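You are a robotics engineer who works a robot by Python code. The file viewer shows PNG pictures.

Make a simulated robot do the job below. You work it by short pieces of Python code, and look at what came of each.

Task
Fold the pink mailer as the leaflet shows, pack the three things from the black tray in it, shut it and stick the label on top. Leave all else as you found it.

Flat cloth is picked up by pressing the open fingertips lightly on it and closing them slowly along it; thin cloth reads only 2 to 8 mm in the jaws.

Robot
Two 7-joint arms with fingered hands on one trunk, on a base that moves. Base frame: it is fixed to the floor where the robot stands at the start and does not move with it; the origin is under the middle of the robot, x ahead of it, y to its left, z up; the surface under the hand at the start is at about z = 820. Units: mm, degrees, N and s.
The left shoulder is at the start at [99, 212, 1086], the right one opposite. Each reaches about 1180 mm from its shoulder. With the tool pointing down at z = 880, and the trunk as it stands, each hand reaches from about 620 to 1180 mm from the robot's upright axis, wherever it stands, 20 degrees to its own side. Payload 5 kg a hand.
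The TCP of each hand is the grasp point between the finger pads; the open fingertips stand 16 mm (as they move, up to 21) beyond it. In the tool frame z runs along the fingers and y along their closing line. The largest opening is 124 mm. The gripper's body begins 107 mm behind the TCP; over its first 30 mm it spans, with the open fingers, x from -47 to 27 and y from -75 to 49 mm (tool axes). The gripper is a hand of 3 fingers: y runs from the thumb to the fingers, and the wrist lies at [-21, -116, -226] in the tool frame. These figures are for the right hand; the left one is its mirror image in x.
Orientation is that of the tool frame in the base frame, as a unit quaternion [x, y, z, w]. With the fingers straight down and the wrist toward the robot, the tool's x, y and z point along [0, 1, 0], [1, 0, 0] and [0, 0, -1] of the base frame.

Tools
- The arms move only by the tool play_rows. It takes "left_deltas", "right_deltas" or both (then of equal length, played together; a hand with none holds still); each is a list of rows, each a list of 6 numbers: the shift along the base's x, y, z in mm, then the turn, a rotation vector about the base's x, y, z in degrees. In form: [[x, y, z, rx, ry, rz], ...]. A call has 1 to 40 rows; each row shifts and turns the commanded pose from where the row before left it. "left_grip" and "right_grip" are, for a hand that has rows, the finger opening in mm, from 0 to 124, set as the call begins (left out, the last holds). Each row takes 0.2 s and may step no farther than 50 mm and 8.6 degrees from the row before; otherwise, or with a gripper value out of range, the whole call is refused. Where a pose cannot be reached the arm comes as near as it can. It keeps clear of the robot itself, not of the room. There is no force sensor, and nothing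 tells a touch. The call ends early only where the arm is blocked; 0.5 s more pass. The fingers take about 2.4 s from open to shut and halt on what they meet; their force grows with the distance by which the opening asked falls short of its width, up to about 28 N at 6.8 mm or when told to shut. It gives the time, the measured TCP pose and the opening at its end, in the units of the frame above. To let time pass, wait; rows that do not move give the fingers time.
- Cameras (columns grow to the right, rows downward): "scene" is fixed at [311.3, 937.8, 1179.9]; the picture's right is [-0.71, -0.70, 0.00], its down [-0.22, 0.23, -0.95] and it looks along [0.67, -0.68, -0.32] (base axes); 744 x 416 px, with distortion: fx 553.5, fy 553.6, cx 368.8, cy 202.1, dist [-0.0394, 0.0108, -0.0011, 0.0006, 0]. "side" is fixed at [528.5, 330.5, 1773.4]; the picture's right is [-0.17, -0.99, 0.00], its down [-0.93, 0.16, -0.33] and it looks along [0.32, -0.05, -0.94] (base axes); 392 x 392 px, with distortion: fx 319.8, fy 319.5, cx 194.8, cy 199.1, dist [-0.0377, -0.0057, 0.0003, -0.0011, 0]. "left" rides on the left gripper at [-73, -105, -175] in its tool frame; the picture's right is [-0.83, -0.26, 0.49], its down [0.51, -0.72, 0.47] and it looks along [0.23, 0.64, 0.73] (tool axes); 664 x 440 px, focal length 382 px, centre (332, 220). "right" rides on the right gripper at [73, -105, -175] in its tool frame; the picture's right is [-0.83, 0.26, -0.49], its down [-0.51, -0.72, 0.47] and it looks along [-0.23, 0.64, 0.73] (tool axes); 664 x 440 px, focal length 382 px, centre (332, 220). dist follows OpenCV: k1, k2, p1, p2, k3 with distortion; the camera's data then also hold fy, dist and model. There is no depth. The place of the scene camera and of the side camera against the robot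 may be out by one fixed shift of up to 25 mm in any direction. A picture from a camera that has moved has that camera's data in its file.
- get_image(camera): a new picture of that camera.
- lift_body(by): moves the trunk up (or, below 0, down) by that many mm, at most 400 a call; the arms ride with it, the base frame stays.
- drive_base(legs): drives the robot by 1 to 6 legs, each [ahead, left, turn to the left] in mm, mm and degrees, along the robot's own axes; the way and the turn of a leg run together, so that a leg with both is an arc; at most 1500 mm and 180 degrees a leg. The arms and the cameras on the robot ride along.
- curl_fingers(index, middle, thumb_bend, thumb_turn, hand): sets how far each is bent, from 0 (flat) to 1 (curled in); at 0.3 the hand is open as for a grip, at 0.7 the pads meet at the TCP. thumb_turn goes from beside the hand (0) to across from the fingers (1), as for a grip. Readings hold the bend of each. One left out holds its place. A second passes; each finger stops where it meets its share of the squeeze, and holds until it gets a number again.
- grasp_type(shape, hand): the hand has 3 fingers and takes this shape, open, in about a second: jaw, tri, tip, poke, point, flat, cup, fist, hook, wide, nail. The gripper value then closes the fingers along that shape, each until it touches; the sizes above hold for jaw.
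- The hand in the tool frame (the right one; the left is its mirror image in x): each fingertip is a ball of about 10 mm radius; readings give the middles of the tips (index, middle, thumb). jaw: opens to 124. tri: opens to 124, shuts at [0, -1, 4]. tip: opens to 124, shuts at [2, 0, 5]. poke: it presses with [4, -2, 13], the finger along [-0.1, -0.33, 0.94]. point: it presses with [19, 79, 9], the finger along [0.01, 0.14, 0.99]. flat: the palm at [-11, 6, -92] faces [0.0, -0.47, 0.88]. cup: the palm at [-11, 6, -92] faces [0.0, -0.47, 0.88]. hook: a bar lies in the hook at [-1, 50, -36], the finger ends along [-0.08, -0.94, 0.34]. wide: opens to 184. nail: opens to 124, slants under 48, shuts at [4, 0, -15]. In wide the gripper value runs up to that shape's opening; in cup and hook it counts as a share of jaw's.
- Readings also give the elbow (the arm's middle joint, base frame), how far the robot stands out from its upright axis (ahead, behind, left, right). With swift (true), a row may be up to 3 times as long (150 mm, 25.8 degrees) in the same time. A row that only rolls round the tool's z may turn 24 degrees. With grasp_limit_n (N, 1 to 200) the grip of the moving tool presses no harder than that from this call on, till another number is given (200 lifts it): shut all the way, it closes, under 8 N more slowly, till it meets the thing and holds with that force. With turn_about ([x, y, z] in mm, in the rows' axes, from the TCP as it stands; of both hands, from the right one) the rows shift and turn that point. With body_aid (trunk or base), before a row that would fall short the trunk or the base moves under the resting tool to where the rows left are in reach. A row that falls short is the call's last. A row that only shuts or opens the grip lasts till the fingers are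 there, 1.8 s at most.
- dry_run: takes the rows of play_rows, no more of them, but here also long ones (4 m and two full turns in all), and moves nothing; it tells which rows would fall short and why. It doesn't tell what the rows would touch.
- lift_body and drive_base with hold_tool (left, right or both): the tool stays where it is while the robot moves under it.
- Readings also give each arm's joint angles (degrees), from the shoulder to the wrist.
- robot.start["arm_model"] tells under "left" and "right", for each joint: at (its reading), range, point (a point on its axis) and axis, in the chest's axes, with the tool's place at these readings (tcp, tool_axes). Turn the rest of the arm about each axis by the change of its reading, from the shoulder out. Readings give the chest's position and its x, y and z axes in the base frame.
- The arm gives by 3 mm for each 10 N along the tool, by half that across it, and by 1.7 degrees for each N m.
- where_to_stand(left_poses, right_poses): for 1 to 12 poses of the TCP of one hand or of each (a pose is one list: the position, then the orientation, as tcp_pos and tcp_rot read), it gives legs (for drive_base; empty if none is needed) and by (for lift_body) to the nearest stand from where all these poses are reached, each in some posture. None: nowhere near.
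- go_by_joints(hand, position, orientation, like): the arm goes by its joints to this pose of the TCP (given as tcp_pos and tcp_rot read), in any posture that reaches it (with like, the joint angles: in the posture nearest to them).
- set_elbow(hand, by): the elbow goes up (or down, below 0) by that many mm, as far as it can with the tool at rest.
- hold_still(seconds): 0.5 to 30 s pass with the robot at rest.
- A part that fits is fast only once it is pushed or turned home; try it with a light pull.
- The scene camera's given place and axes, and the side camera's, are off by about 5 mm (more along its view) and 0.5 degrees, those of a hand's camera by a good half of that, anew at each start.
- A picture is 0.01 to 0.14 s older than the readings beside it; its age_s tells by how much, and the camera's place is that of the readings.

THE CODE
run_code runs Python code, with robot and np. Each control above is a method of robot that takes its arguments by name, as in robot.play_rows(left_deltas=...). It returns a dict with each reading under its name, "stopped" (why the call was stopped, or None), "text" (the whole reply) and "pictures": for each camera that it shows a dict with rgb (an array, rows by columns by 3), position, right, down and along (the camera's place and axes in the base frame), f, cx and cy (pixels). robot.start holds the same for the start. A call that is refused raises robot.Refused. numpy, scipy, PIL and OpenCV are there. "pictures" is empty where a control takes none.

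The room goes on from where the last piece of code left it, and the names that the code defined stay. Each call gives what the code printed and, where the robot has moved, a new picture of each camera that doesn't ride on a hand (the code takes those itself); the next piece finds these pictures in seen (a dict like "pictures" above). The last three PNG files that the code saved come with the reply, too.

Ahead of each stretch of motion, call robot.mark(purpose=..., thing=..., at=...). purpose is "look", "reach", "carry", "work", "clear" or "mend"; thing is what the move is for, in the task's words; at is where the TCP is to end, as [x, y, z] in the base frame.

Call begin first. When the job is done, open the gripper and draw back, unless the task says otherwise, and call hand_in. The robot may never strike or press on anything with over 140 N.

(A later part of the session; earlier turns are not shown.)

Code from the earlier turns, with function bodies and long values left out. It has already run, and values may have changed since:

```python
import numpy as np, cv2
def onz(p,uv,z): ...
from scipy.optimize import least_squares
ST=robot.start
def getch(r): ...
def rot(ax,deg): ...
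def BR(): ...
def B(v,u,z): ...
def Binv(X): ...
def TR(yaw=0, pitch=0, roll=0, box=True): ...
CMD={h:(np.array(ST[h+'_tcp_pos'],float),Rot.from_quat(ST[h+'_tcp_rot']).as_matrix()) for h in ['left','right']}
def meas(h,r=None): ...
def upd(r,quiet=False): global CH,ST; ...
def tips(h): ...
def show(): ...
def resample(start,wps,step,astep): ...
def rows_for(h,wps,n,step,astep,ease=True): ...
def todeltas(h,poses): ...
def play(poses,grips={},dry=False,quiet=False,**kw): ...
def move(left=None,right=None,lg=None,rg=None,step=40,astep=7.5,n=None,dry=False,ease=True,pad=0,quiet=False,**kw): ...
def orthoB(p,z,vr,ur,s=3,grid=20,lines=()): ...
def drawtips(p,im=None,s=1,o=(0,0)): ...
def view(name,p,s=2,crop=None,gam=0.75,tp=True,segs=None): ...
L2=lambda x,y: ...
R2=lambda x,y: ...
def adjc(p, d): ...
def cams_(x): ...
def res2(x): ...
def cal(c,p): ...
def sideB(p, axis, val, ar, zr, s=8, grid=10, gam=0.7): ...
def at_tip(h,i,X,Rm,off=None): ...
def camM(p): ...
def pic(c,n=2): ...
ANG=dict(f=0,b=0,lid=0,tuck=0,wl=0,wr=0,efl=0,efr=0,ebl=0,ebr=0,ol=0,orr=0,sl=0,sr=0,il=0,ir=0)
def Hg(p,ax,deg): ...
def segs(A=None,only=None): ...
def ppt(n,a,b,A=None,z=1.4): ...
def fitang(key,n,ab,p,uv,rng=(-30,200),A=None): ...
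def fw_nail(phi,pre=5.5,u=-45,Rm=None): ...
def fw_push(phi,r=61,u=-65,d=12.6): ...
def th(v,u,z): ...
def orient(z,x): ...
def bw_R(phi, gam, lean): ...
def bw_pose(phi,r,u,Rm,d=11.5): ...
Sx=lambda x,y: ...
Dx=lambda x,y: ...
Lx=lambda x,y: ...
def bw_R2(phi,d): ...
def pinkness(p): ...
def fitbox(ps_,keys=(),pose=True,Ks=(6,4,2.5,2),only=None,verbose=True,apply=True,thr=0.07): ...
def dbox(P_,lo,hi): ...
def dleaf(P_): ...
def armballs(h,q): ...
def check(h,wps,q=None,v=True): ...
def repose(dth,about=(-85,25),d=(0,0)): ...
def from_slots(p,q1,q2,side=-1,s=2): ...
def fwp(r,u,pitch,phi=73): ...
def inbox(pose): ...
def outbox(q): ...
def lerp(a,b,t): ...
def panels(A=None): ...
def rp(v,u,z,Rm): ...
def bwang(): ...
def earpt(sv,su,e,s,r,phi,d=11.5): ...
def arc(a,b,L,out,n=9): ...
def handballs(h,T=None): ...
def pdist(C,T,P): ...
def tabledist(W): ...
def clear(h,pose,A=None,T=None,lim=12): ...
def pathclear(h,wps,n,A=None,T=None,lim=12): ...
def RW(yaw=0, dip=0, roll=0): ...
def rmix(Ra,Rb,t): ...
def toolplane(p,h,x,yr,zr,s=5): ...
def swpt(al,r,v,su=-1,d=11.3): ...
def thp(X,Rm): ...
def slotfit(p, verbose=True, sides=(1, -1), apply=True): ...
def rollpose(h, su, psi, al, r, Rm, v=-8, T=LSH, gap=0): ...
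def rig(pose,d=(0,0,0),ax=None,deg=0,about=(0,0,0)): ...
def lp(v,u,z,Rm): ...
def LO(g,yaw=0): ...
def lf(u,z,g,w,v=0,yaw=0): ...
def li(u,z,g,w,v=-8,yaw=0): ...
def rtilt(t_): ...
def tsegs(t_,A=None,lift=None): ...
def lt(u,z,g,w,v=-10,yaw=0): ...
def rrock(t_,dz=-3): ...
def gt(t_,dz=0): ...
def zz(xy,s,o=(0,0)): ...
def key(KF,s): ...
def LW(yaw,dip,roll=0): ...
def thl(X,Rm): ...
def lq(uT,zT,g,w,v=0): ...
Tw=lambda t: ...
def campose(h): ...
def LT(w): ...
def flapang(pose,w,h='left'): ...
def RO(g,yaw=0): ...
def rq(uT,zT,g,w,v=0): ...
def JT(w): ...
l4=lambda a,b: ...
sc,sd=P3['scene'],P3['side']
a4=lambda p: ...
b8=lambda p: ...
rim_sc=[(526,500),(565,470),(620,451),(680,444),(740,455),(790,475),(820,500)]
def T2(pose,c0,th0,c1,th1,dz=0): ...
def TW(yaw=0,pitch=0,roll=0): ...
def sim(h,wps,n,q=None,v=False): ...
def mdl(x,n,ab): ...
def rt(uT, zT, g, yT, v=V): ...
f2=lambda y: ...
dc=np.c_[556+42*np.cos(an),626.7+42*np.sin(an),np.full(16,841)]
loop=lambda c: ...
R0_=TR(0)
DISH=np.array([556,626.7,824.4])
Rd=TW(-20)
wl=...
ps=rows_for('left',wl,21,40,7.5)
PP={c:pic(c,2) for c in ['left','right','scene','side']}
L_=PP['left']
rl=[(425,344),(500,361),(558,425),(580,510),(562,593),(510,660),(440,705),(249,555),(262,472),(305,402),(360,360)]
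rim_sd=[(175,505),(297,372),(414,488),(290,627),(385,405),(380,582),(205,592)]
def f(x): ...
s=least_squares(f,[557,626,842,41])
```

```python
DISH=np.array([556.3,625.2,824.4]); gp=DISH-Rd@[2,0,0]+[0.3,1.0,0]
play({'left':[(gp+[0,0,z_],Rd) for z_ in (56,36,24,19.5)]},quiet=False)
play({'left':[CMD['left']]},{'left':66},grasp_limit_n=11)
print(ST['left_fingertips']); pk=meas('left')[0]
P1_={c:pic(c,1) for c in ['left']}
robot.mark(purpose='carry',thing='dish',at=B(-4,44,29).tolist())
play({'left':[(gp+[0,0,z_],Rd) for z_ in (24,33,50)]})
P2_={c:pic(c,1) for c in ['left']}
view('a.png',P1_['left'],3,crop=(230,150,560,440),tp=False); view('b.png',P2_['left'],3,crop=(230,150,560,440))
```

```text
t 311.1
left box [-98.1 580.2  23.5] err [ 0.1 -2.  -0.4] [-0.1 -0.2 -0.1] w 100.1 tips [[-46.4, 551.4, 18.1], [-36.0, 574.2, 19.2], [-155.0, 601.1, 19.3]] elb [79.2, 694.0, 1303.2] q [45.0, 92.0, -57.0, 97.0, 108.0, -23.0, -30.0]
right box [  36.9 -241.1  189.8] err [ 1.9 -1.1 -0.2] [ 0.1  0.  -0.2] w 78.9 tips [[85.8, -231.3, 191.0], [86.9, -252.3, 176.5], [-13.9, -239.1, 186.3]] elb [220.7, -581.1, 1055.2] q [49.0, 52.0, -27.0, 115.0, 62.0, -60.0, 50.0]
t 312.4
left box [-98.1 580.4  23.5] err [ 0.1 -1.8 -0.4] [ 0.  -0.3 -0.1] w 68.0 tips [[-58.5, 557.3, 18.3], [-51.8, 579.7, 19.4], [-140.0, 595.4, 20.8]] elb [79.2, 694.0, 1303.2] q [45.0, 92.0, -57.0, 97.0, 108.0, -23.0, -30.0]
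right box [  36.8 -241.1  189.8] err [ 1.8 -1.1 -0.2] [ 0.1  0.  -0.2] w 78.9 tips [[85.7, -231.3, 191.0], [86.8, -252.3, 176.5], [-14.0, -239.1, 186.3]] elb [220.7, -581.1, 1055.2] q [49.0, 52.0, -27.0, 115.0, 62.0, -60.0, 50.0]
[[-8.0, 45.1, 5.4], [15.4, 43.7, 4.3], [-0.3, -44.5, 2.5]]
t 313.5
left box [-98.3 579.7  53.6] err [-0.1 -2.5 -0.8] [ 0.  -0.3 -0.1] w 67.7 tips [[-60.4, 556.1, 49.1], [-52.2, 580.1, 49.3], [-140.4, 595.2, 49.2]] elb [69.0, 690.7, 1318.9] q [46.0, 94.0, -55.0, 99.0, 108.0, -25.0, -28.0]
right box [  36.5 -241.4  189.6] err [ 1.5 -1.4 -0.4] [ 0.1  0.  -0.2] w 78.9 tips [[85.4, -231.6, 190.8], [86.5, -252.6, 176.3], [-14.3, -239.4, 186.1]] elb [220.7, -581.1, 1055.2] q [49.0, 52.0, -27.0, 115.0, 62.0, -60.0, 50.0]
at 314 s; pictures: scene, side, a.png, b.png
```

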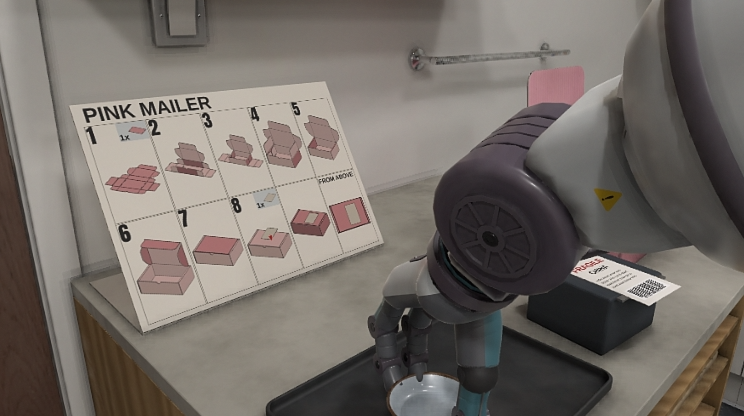

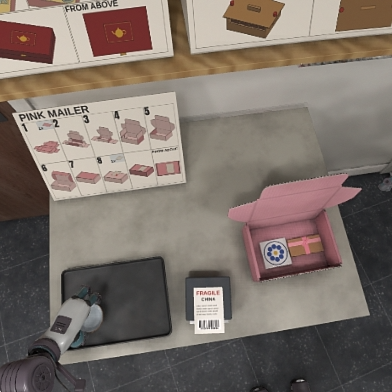

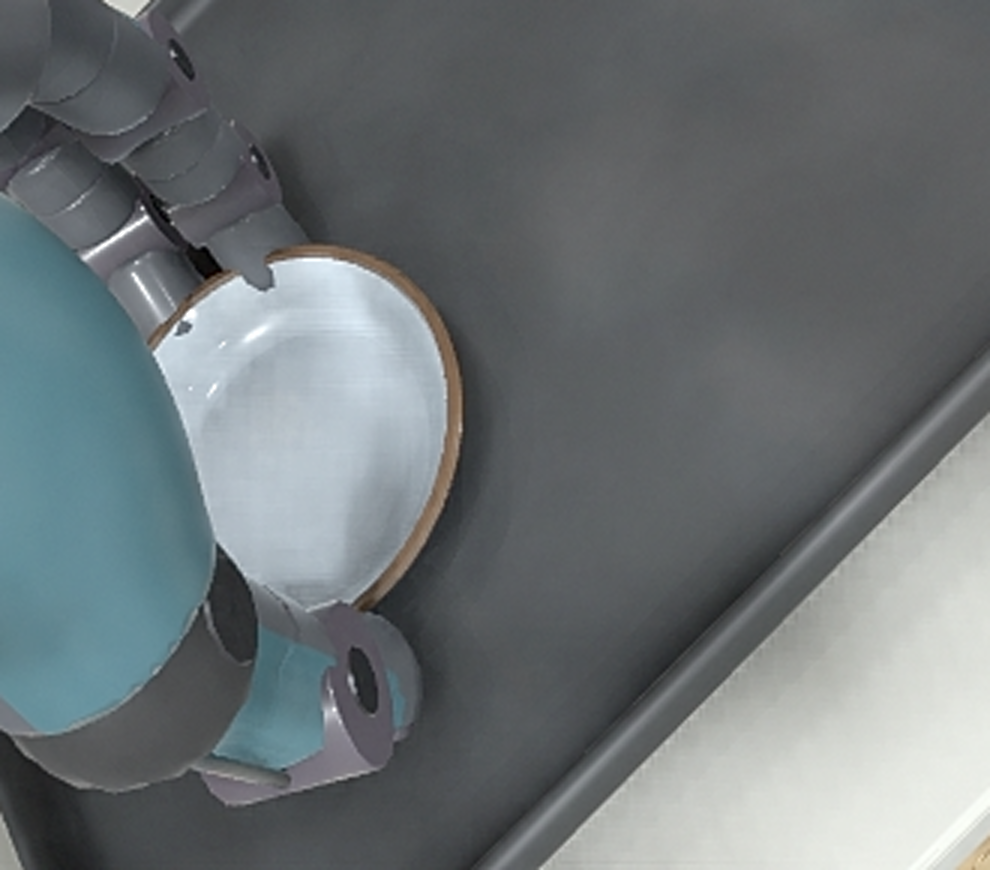

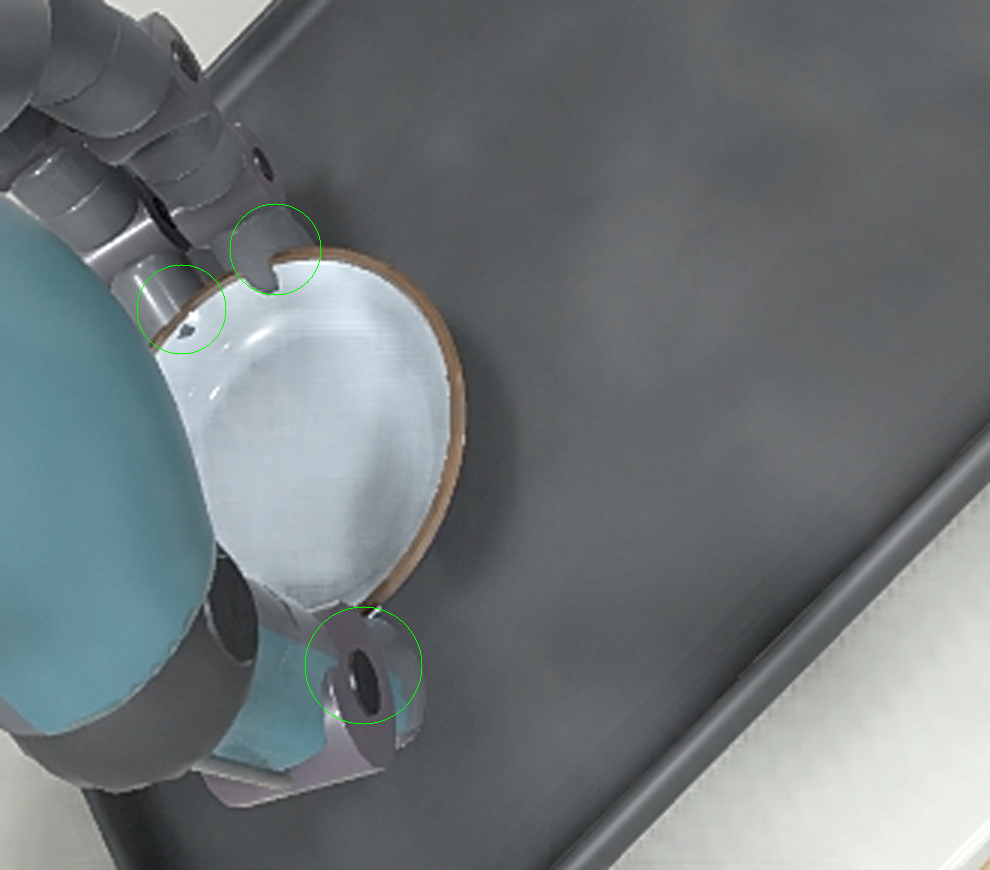

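```python
Re=TR(-40)
wl=[(gp+[3,-15,100],Rd),(np.array([585,420,962.]),rmix(Rd,Re,.4)),(B(-28,130,138),Re),(B(-8,50,118),Re),(B(-5,44,88),Re)]
for k,p_ in enumerate(rows_for('left',wl,21,40,7.5)):
    c=clear('left',p_,None,JT(70),lim=10)
    if c: print(k,Binv(p_[0]).round(),c)
print(clear('left',(B(-5,44,29),Re),None,JT(80),lim=15))
move(left=wl,n=21,lg=60,grasp_limit_n=9)
print(ST['left_fingertips'])
PP={c:pic(c,1) for c in ['left','right']}
view('a.png',PP['left'],2,segs=segs(only=['base','ol','or','f'])); view('c.png',PP['right'],4,crop=(0,200,260,440))
```

```text
{'base': ('ix8', 12), 'b': ('md4', 12), 'lid': ('md4', 12), 'table': ('ix8', 14)}
t 318.1
left box [-3.5 42.5 86.1] err [ 1.5 -1.5 -1.9] [ 0.  -0.1 -0. ] w 67.5 tips [[24.2, 7.6, 81.4], [40.0, 27.3, 81.7], [-37.7, 71.8, 83.3]] elb [317.6, 529.0, 1069.0] q [65.0, 45.0, -57.0, 116.0, 50.0, -65.0, 20.0]
right box [  36.8 -240.8  189.8] err [ 1.8 -0.8 -0.2] [-0.2  0.2 -0. ] w 78.9 tips [[85.7, -230.9, 190.8], [86.7, -252.0, 176.4], [-14.0, -239.0, 186.5]] elb [222.7, -583.2, 1057.5] q [49.0, 53.0, -27.0, 115.0, 62.0, -60.0, 50.0]
[[-9.0, 43.7, 4.7], [16.3, 43.1, 4.5], [0.4, -45.0, 2.8]]
at 318 s; pictures: scene, side, a.png, c.png
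```

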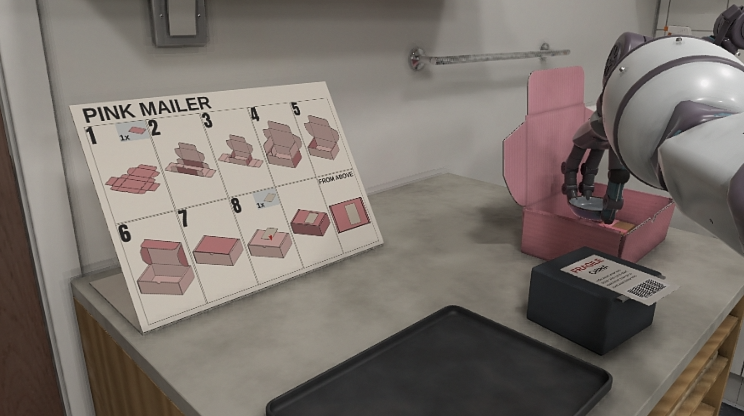

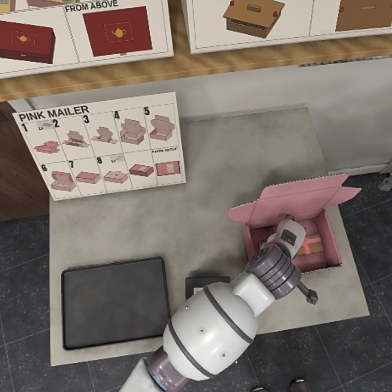

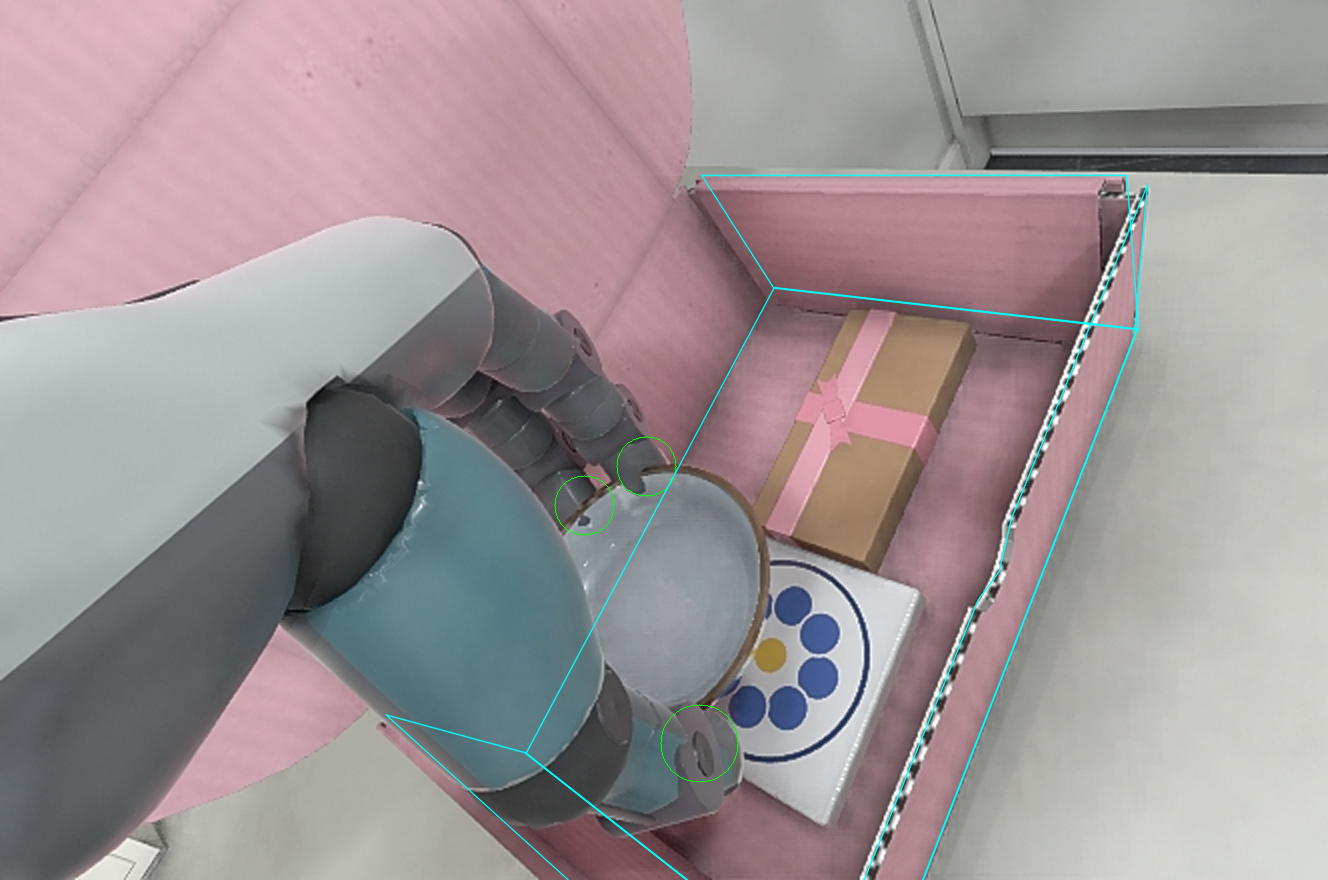

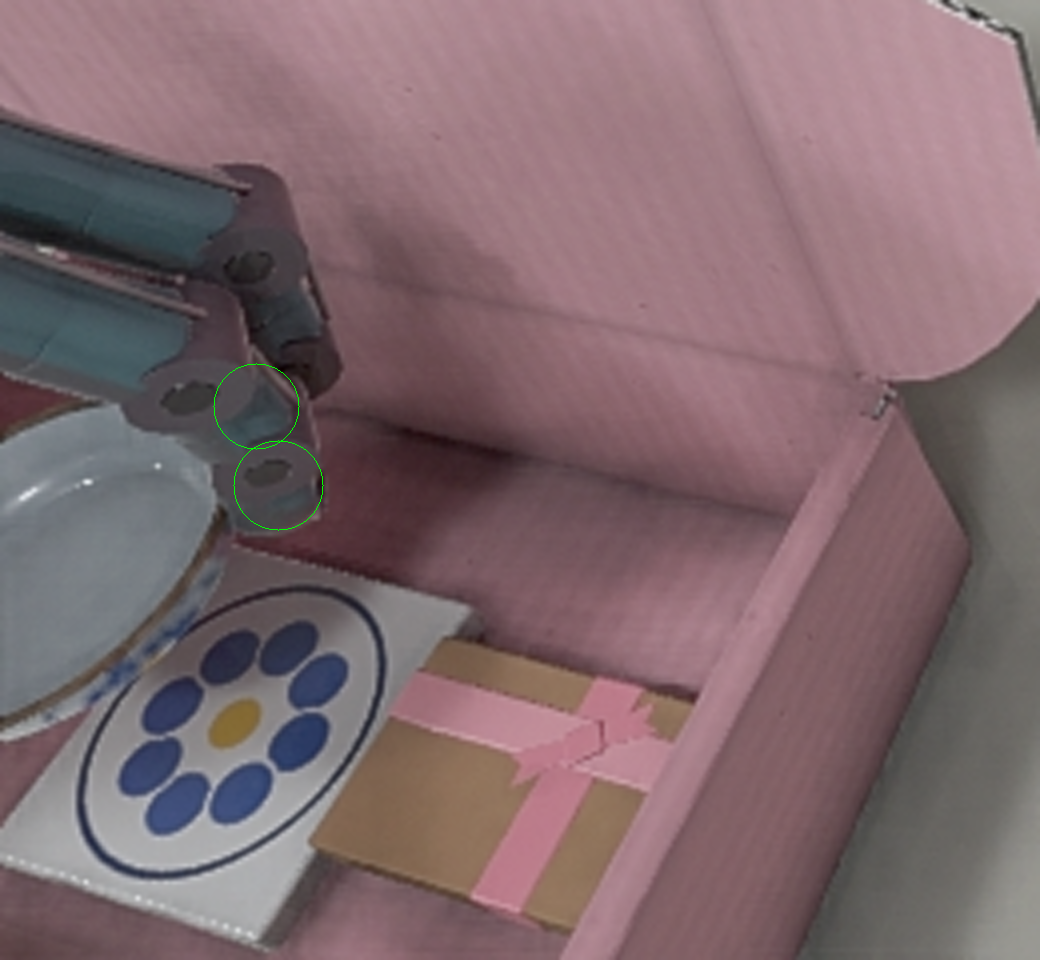

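```python
play({'left':[(B(v_,u_,z_),Re) for v_,u_,z_ in [(-6.5,43.5,66),(-7.5,43.5,45),(-7.5,43.5,35),(-7.5,43.5,30.3)]]})
robot.mark(purpose='clear',thing='dish',at=B(-8,44,115).tolist())
play({'left':[CMD['left']]},{'left':88})
PP={c:pic(c,1) for c in ['left','right']}
view('a.png',PP['left'],2); view('c.png',PP['right'],4,crop=(0,200,260,440))
```

```text
t 319.3
left box [-7.1 43.7 29.8] err [ 0.4  0.2 -0.5] [-0.  -0.3 -0. ] w 67.5 tips [[20.6, 8.7, 25.2], [36.4, 28.4, 25.5], [-41.3, 72.9, 26.8]] elb [303.9, 527.8, 1050.1] q [62.0, 45.0, -59.0, 113.0, 46.0, -60.0, 19.0]
right box [  36.7 -241.1  190. ] err [ 1.7 -1.1  0. ] [-0.   0.1 -0.1] w 78.9 tips [[85.6, -231.3, 191.1], [86.7, -252.3, 176.7], [-14.1, -239.2, 186.6]] elb [222.7, -583.2, 1057.5] q [49.0, 53.0, -27.0, 115.0, 62.0, -60.0, 50.0]
t 320.7
left box [-7.2 43.9 29.5] err [ 0.3  0.4 -0.8] [-0.1 -0.4  0.1] w 87.2 tips [[28.9, 4.3, 25.3], [43.7, 21.1, 24.7], [-48.9, 78.8, 26.6]] elb [301.9, 529.9, 1049.3] q [62.0, 45.0, -59.0, 113.0, 46.0, -60.0, 19.0]
right box [  36.8 -241.1  189.8] err [ 1.8 -1.1 -0.2] [-0.   0.1 -0.1] w 78.9 tips [[85.7, -231.3, 190.9], [86.8, -252.3, 176.5], [-14.0, -239.2, 186.4]] elb [222.7, -583.2, 1057.5] q [49.0, 53.0, -27.0, 115.0, 62.0, -60.0, 50.0]
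at 321 s; pictures: scene, side, a.png, c.png
```

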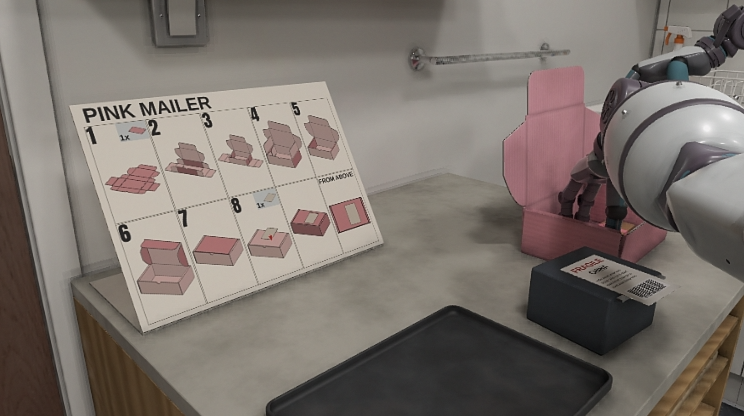

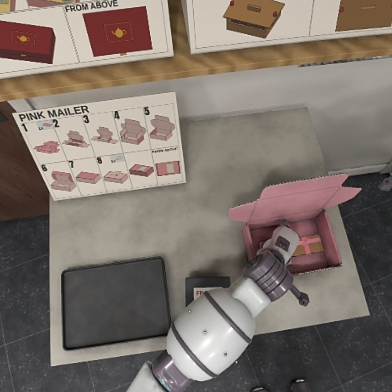

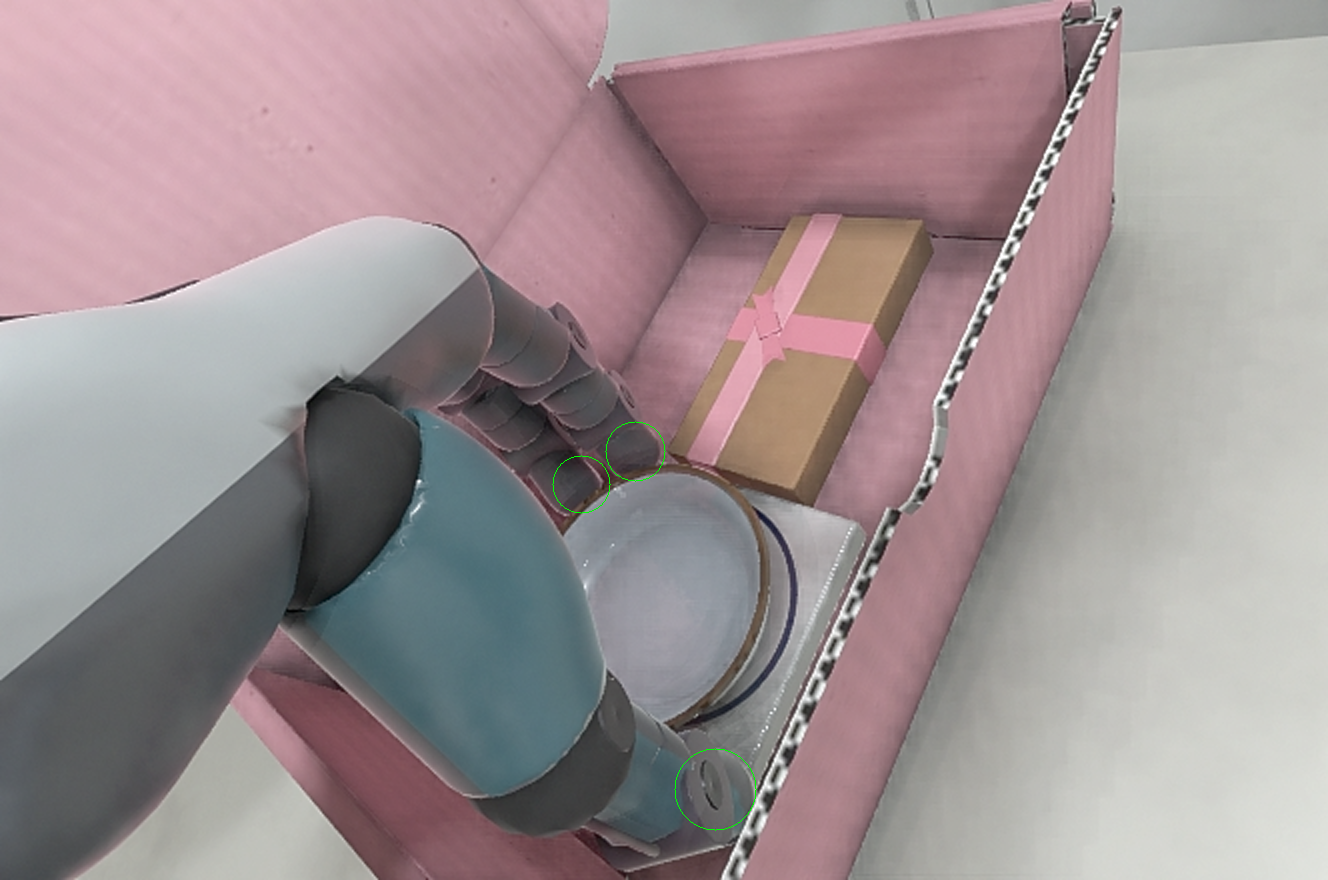

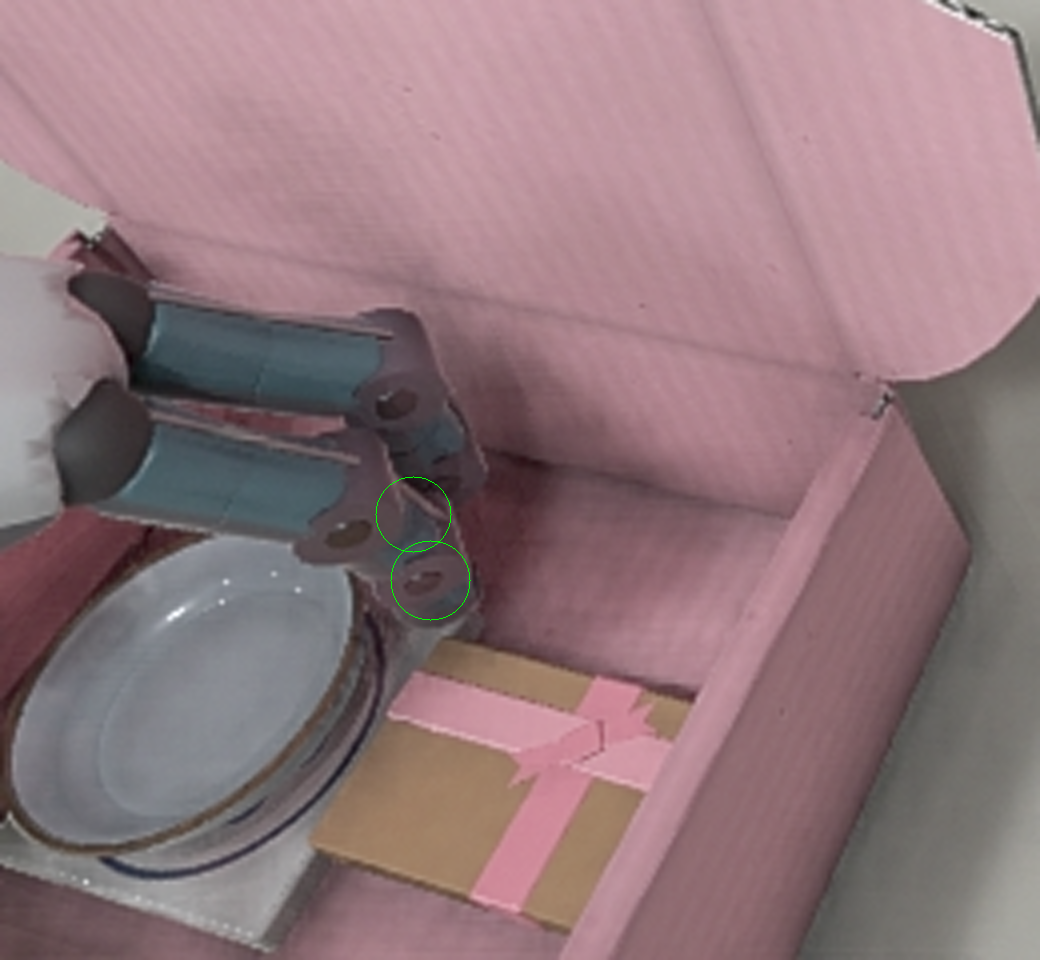

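```python
PP={c:pic(c,3) for c in ['scene','side','right']}
ANG.update(b=88,lid=0,wr=7,wl=0,tuck=0)
x=fitbox([PP['scene'],PP['side'],PP['right']],keys=['b','lid','wr','wl','tuck'],pose=False,only=['lid','tuck','wr','wl'],apply=True)
S=segs(only=['lid','tuck','wr','wl','b'])
view('a.png',PP['scene'],6,crop=(490,55,620,225),segs=S,tp=False); view('c.png',PP['right'],3,crop=(0,20,300,330),segs=S,tp=False); view('b.png',PP['side'],7,crop=(220,165,370,240),segs=S,tp=False)
```

```text
fit d [-0.    0.02  0.01] {'b': 90.0, 'lid': -6.9, 'wr': 7.3, 'wl': -2.9, 'tuck': 1.4} n 230 med 0.57
at 321 s; pictures: a.png, c.png, b.png
```

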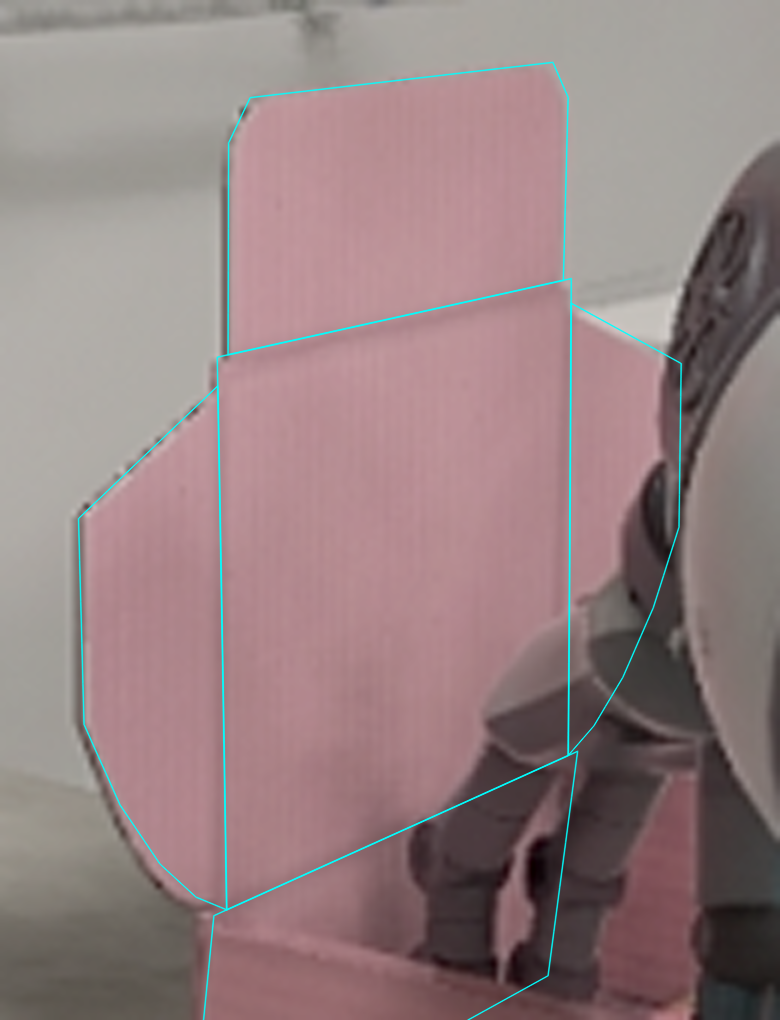

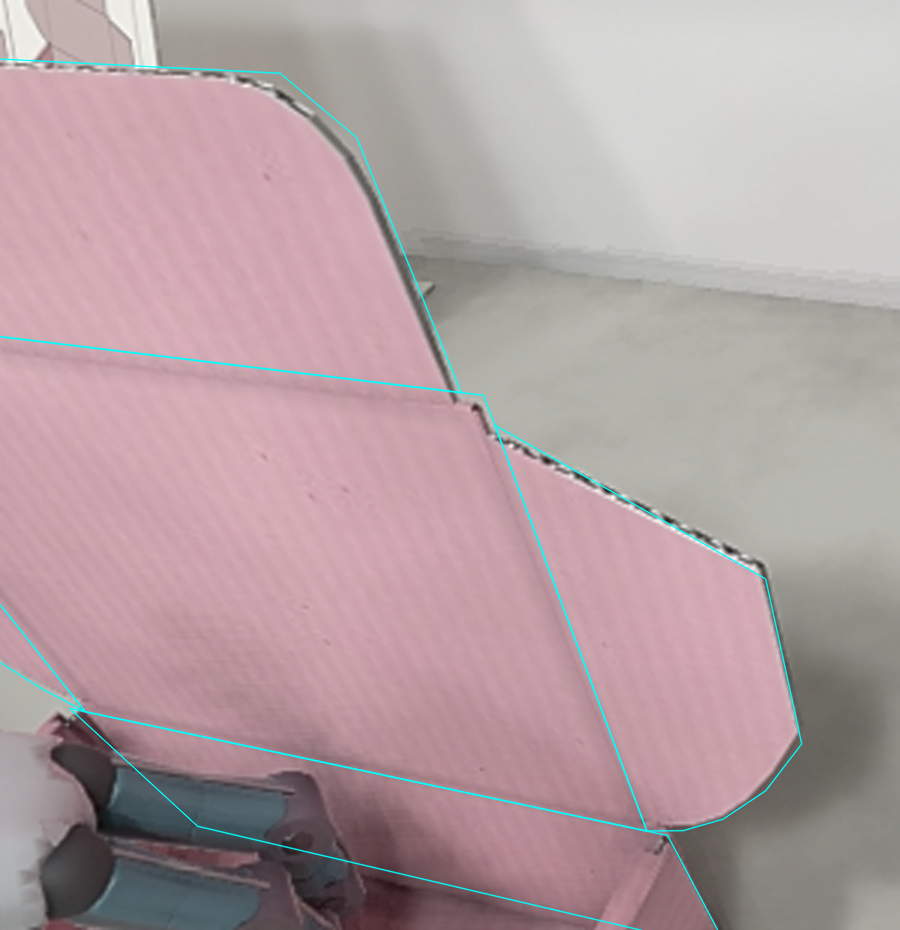

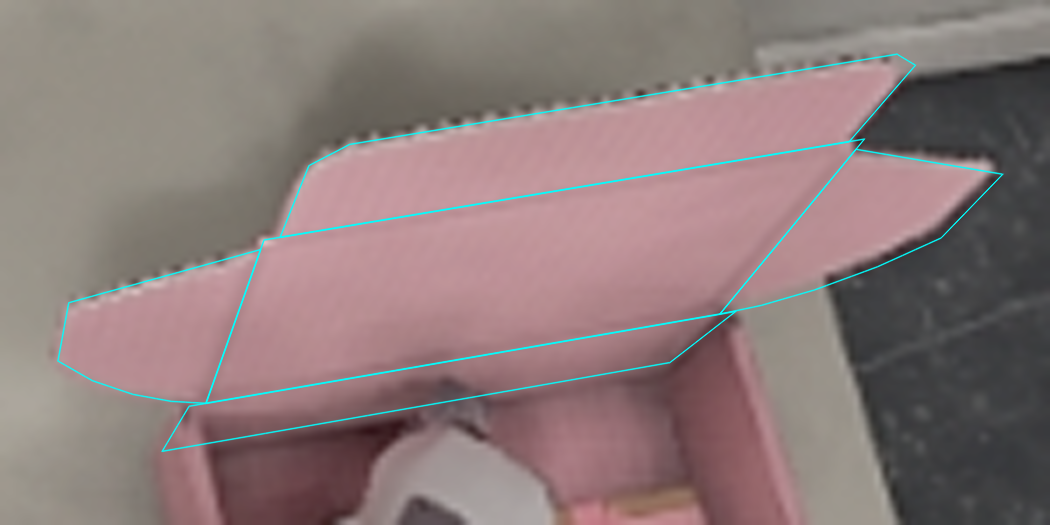

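```python
ANG.update(b=90,lid=-6.5,tuck=0.5,wr=7,wl=-1)
def H2(th): a=np.radians(th); return np.array([78-151.6*np.cos(a),78.2+151.6*np.sin(a)])
def tk(th,beta,r,n=0):
    b=np.radians(beta); return H2(th)+r*np.array([-np.sin(b),np.cos(b)])+n*np.array([np.cos(b),np.sin(b)])
def pin(th,beta,r,pitch,u=0):
    P=tk(th,beta,r); Rm=TR(0,pitch); return (B(P[0],u-3,P[1])-Rm@[0,0,4.5],Rm)
def fpose(v,u,z,Rm,w,h='left'):
    sx=1 if h=='right' else -1; return (B(v,u,z)-Rm@[sx*8.7,10+w/2,4.6],Rm)
pp=pin(96.5,-6,46,10); print(Binv(pp[0]))
wl=[(B(-8,44,70),Re),(B(-12,38,125),Re),(B(-8,15,235),TR(-12,6)),(B(30,0,318),TR(0,10)),(B(88,-3,322),TR(0,10)),(pp[0]+[-2,0,18],pp[1]),pp]
ps=rows_for('left',wl,16,40,7.5)
for k,p_ in enumerate(ps):
    c=clear('left',p_,None,JT(88 if k<2 else max(44,88-10*(k-1))),lim=14)
    print(k,Binv(p_[0]).round(),c)
roll=[pin(th,be,46,pi_) for th,be,pi_ in [(96,1,17),(95,8,24.5),(94,15,32),(93,22,39.5),(92,29,47),(91,36,54.5),(90,44,62),(89.5,52,69),(89,60,76)]]
check('left',wl[2:]+roll[::4]); print(sim('left',wl+roll,28))
```

```text
[ 99.19  -3.   279.01]
0 [-8. 44. 48.] {'b': ('md5', 12), 'lid': ('md5', 11)}
1 [-9. 43. 78.] {}
2 [-11.  40. 107.] {}
3 [-12.  36. 134.] {}
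4 [-11.  32. 155.] {}
5 [-10.  27. 176.] {}
6 [ -9.  23. 198.] {}
7 [ -9.  18. 219.] {}
8 [ -5.  14. 242.] {}
9 [  8.   9. 269.] {}
10 [ 20.   4. 296.] {}
11 [ 35.  -0. 318.] {}
12 [ 64.  -2. 320.] {}
13 [ 90.  -3. 316.] {}
14 [ 98.  -3. 292.] {}
15 [ 99.  -3. 279.] {}
[ -8.  15. 235.] [ 72.  38. -51. 127.  35. -93.  52.] err 0.0 elb [ 374.  482. 1079.] {}
[ 30.   0. 318.] [  80.   31.  -51.  123.   30. -105.   60.] err 0.0 elb [ 431.  430. 1113.] {}
[ 88.  -3. 322.] [  82.   29.  -51.  114.   30. -100.   56.] err 0.0 elb [ 444.  416. 1124.] {}
[ 97.  -3. 297.] [ 81.  29. -52. 113.  28. -97.  56.] err 0.0 elb [ 438.  418. 1113.] {}
[ 99.  -3. 279.] [ 79.  29. -53. 113.  27. -96.  56.] err 0.0 elb [ 432.  420. 1104.] {}
[ 92.  -3. 279.] [ 77.  31. -54. 117.  20. -93.  59.] err 0.0 elb [ 419.  433. 1094.] {}
[ 58.  -3. 273.] [ 67.  37. -64. 128. -19. -81.  71.] err 0.0 elb [ 355.  472. 1043.] {}
[ 31.  -3. 254.] [ 61.  39. -76. 122. -64. -77.  92.] err 0.0 elb [ 316.  486. 1016.] {}
(array([ 60.,  39., -75., 122., -65., -76.,  92.]), array([ 310.,  484., 1009.]), 9)
at 321 s; pictures: none, as the robot has not moved
```

```python
play({'left':ps[:2]},quiet=True)
robot.mark(purpose='reach',thing='tuck flap of the pink mailer',at=pp[0].tolist())
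play({'left':ps[2:]},{'left':44},grasp_limit_n=200)
PP={c:pic(c,1) for c in ['left','right','scene']}
S=segs(only=['lid','tuck','wr','wl','b'])
view('a.png',PP['left'],2,segs=S); view('c.png',PP['right'],2,segs=S); view('b.png',PP['scene'],5,crop=(470,0,700,240),segs=S)
```

```text
t 324.8
left box [ 97.4  -5.4 278.4] err [-1.8 -2.4 -0.6] [ 0.1  0.2 -0.2] w 45.0 tips [[129.9, -13.7, 278.8], [129.8, 10.5, 279.2], [65.0, -5.2, 269.0]] elb [433.9, 424.8, 1111.2] q [80.0, 30.0, -54.0, 113.0, 28.0, -95.0, 58.0]
right box [  36.7 -241.1  189.8] err [ 1.8 -1.1 -0.2] [-0.   0.1 -0.1] w 78.9 tips [[85.7, -231.3, 190.9], [86.7, -252.4, 176.5], [-14.1, -239.2, 186.4]] elb [222.7, -583.2, 1057.5] q [49.0, 53.0, -27.0, 115.0, 62.0, -60.0, 50.0]
at 325 s; pictures: scene, side, a.png, c.png, b.png
```

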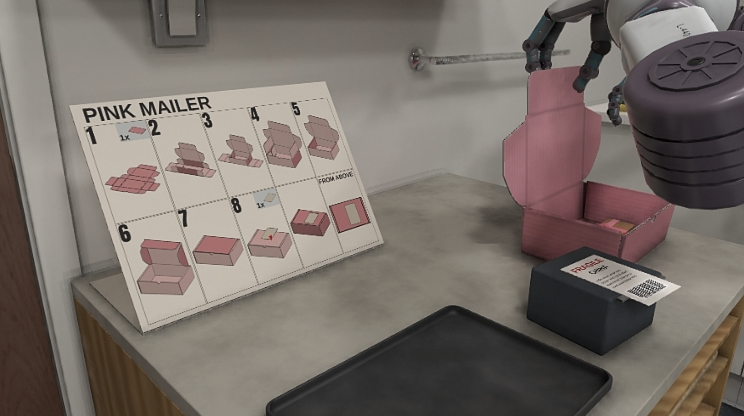

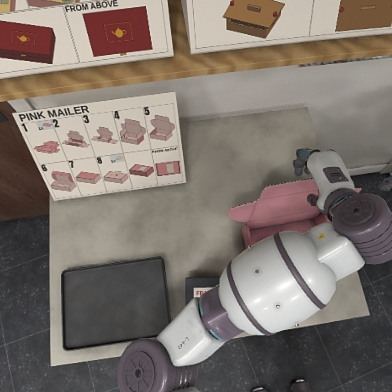

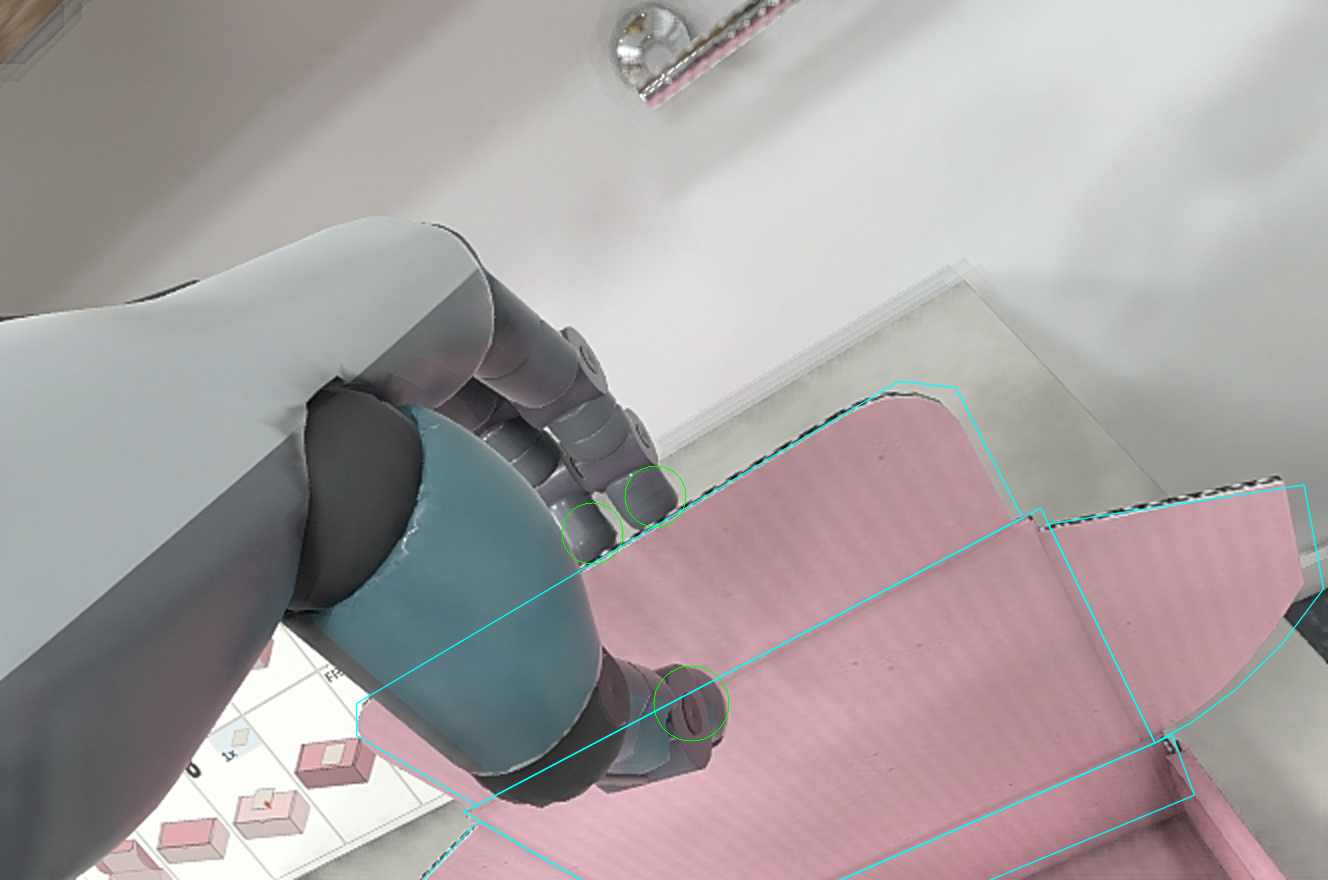

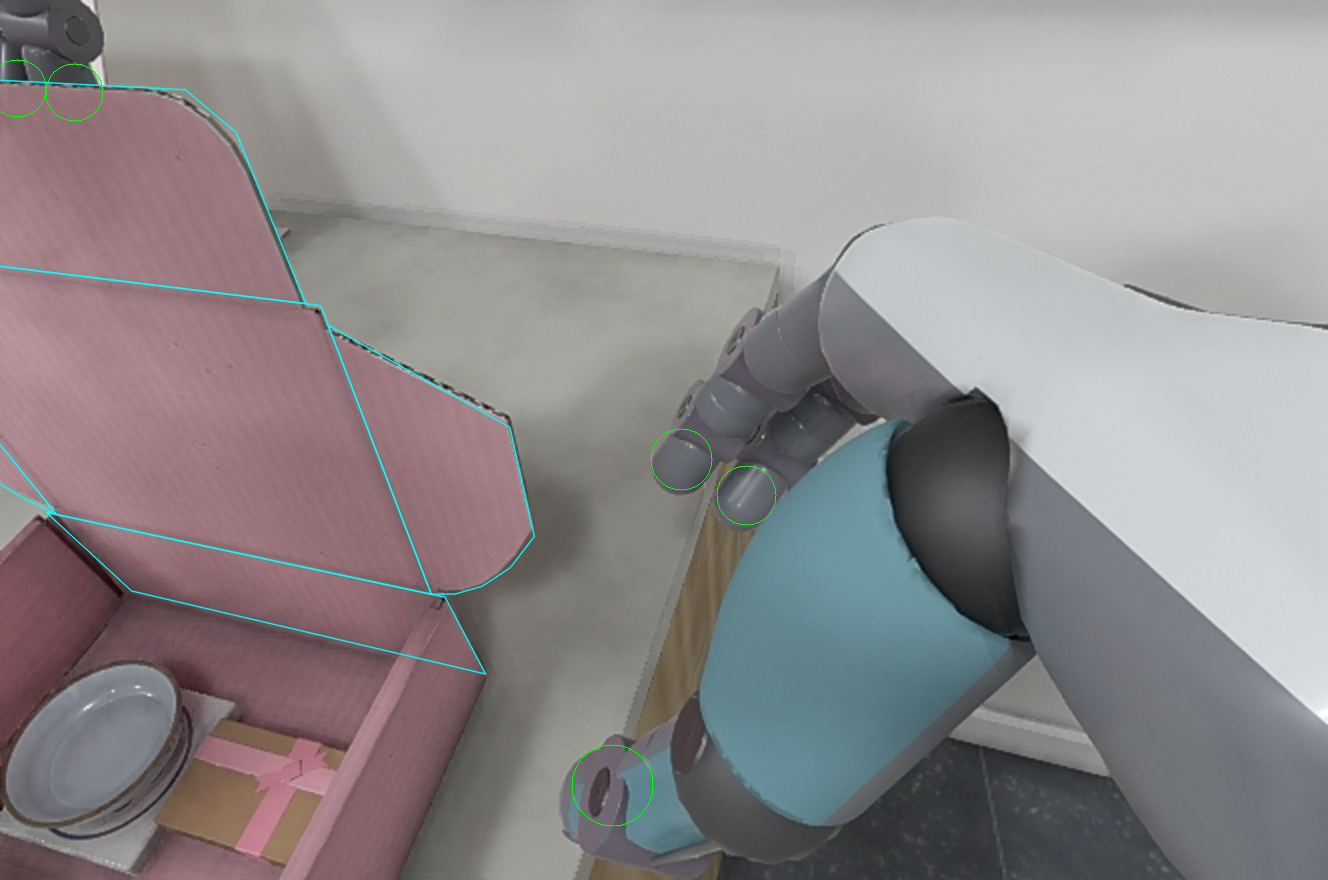

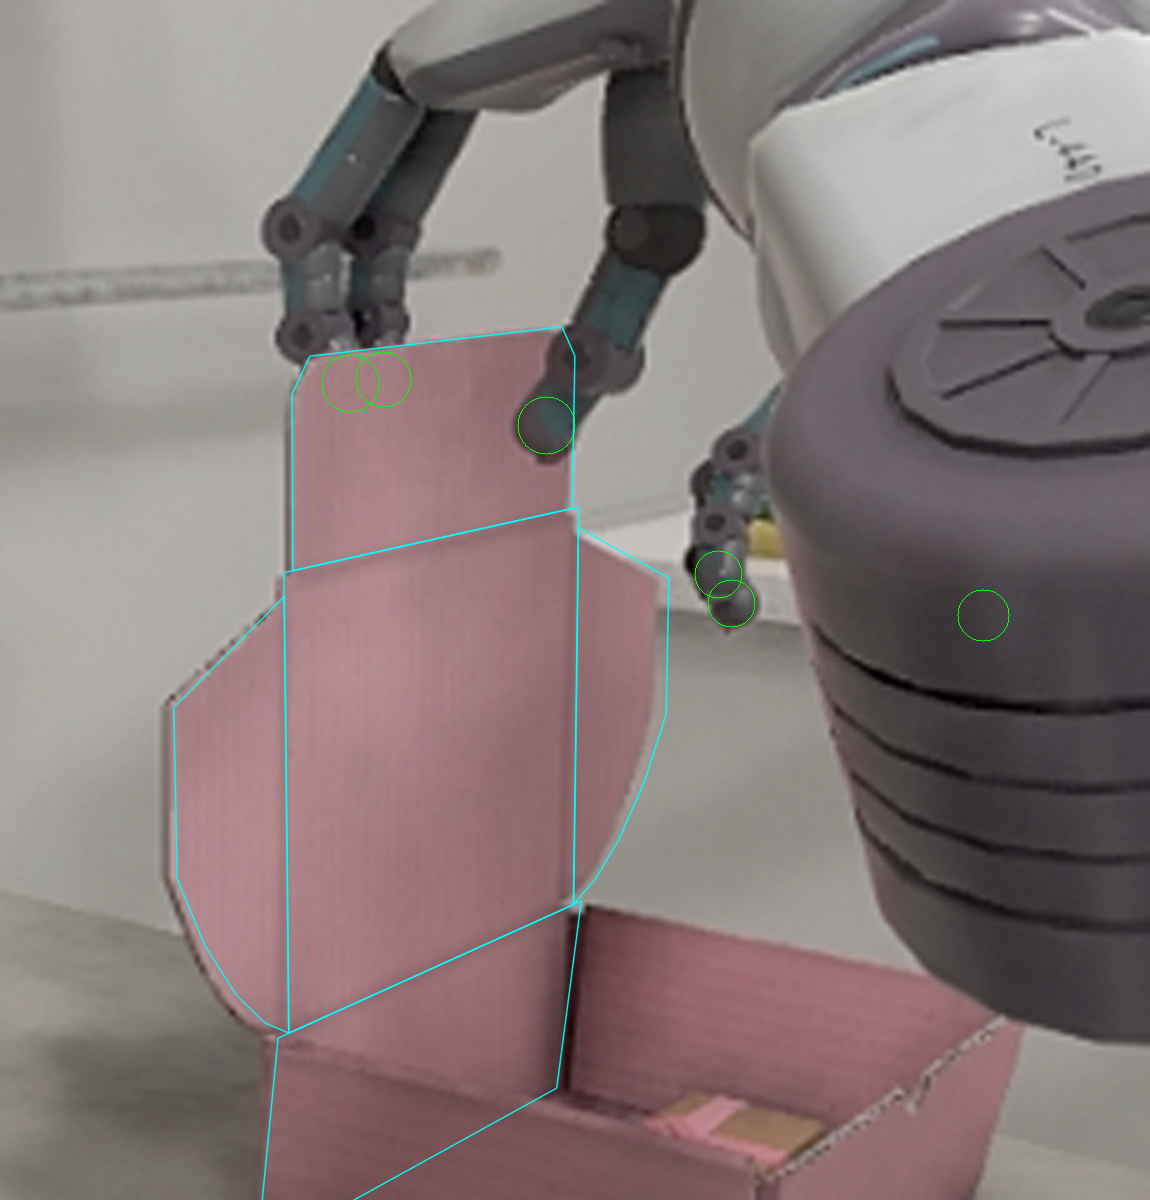

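```python
robot.mark(purpose='work',thing='tuck flap of the pink mailer',at=roll[-1][0].tolist())
play({'left':[CMD['left']]},{'left':0},quiet=True)
play({'left':roll})
print(ST['left_fingertips'])
PP={c:pic(c,1) for c in ['left','right','scene']}
ANG.update(lid=1,tuck=59)
S=segs(only=['lid','tuck','wr','wl','b'])
view('a.png',PP['left'],2,segs=S); view('c.png',PP['right'],2,segs=S); view('b.png',PP['scene'],5,crop=(470,0,700,240),segs=S)
```

```text
t 329.6
left box [ 28.9  -5.6 257.6] err [-2.2 -2.6  3.7] [ 0.2 -0.3 -0.3] w 0.0 tips [[34.9, -11.9, 264.0], [35.3, 12.7, 263.2], [29.1, -4.7, 247.4]] elb [311.1, 482.3, 1008.8] q [60.0, 39.0, -74.0, 122.0, -65.0, -76.0, 91.0]
right box [  36.3 -240.9  190.2] err [ 1.4 -0.9  0.2] [-0.   0.1 -0.1] w 78.9 tips [[85.3, -231.1, 191.3], [86.3, -252.2, 176.9], [-14.5, -239.0, 186.8]] elb [222.7, -583.2, 1057.5] q [49.0, 53.0, -27.0, 115.0, 62.0, -60.0, 50.0]
[[-6.2, 7.7, 4.3], [18.4, 6.9, 4.8], [0.9, -9.9, 2.6]]
at 330 s; pictures: scene, side, a.png, c.png, b.png
```

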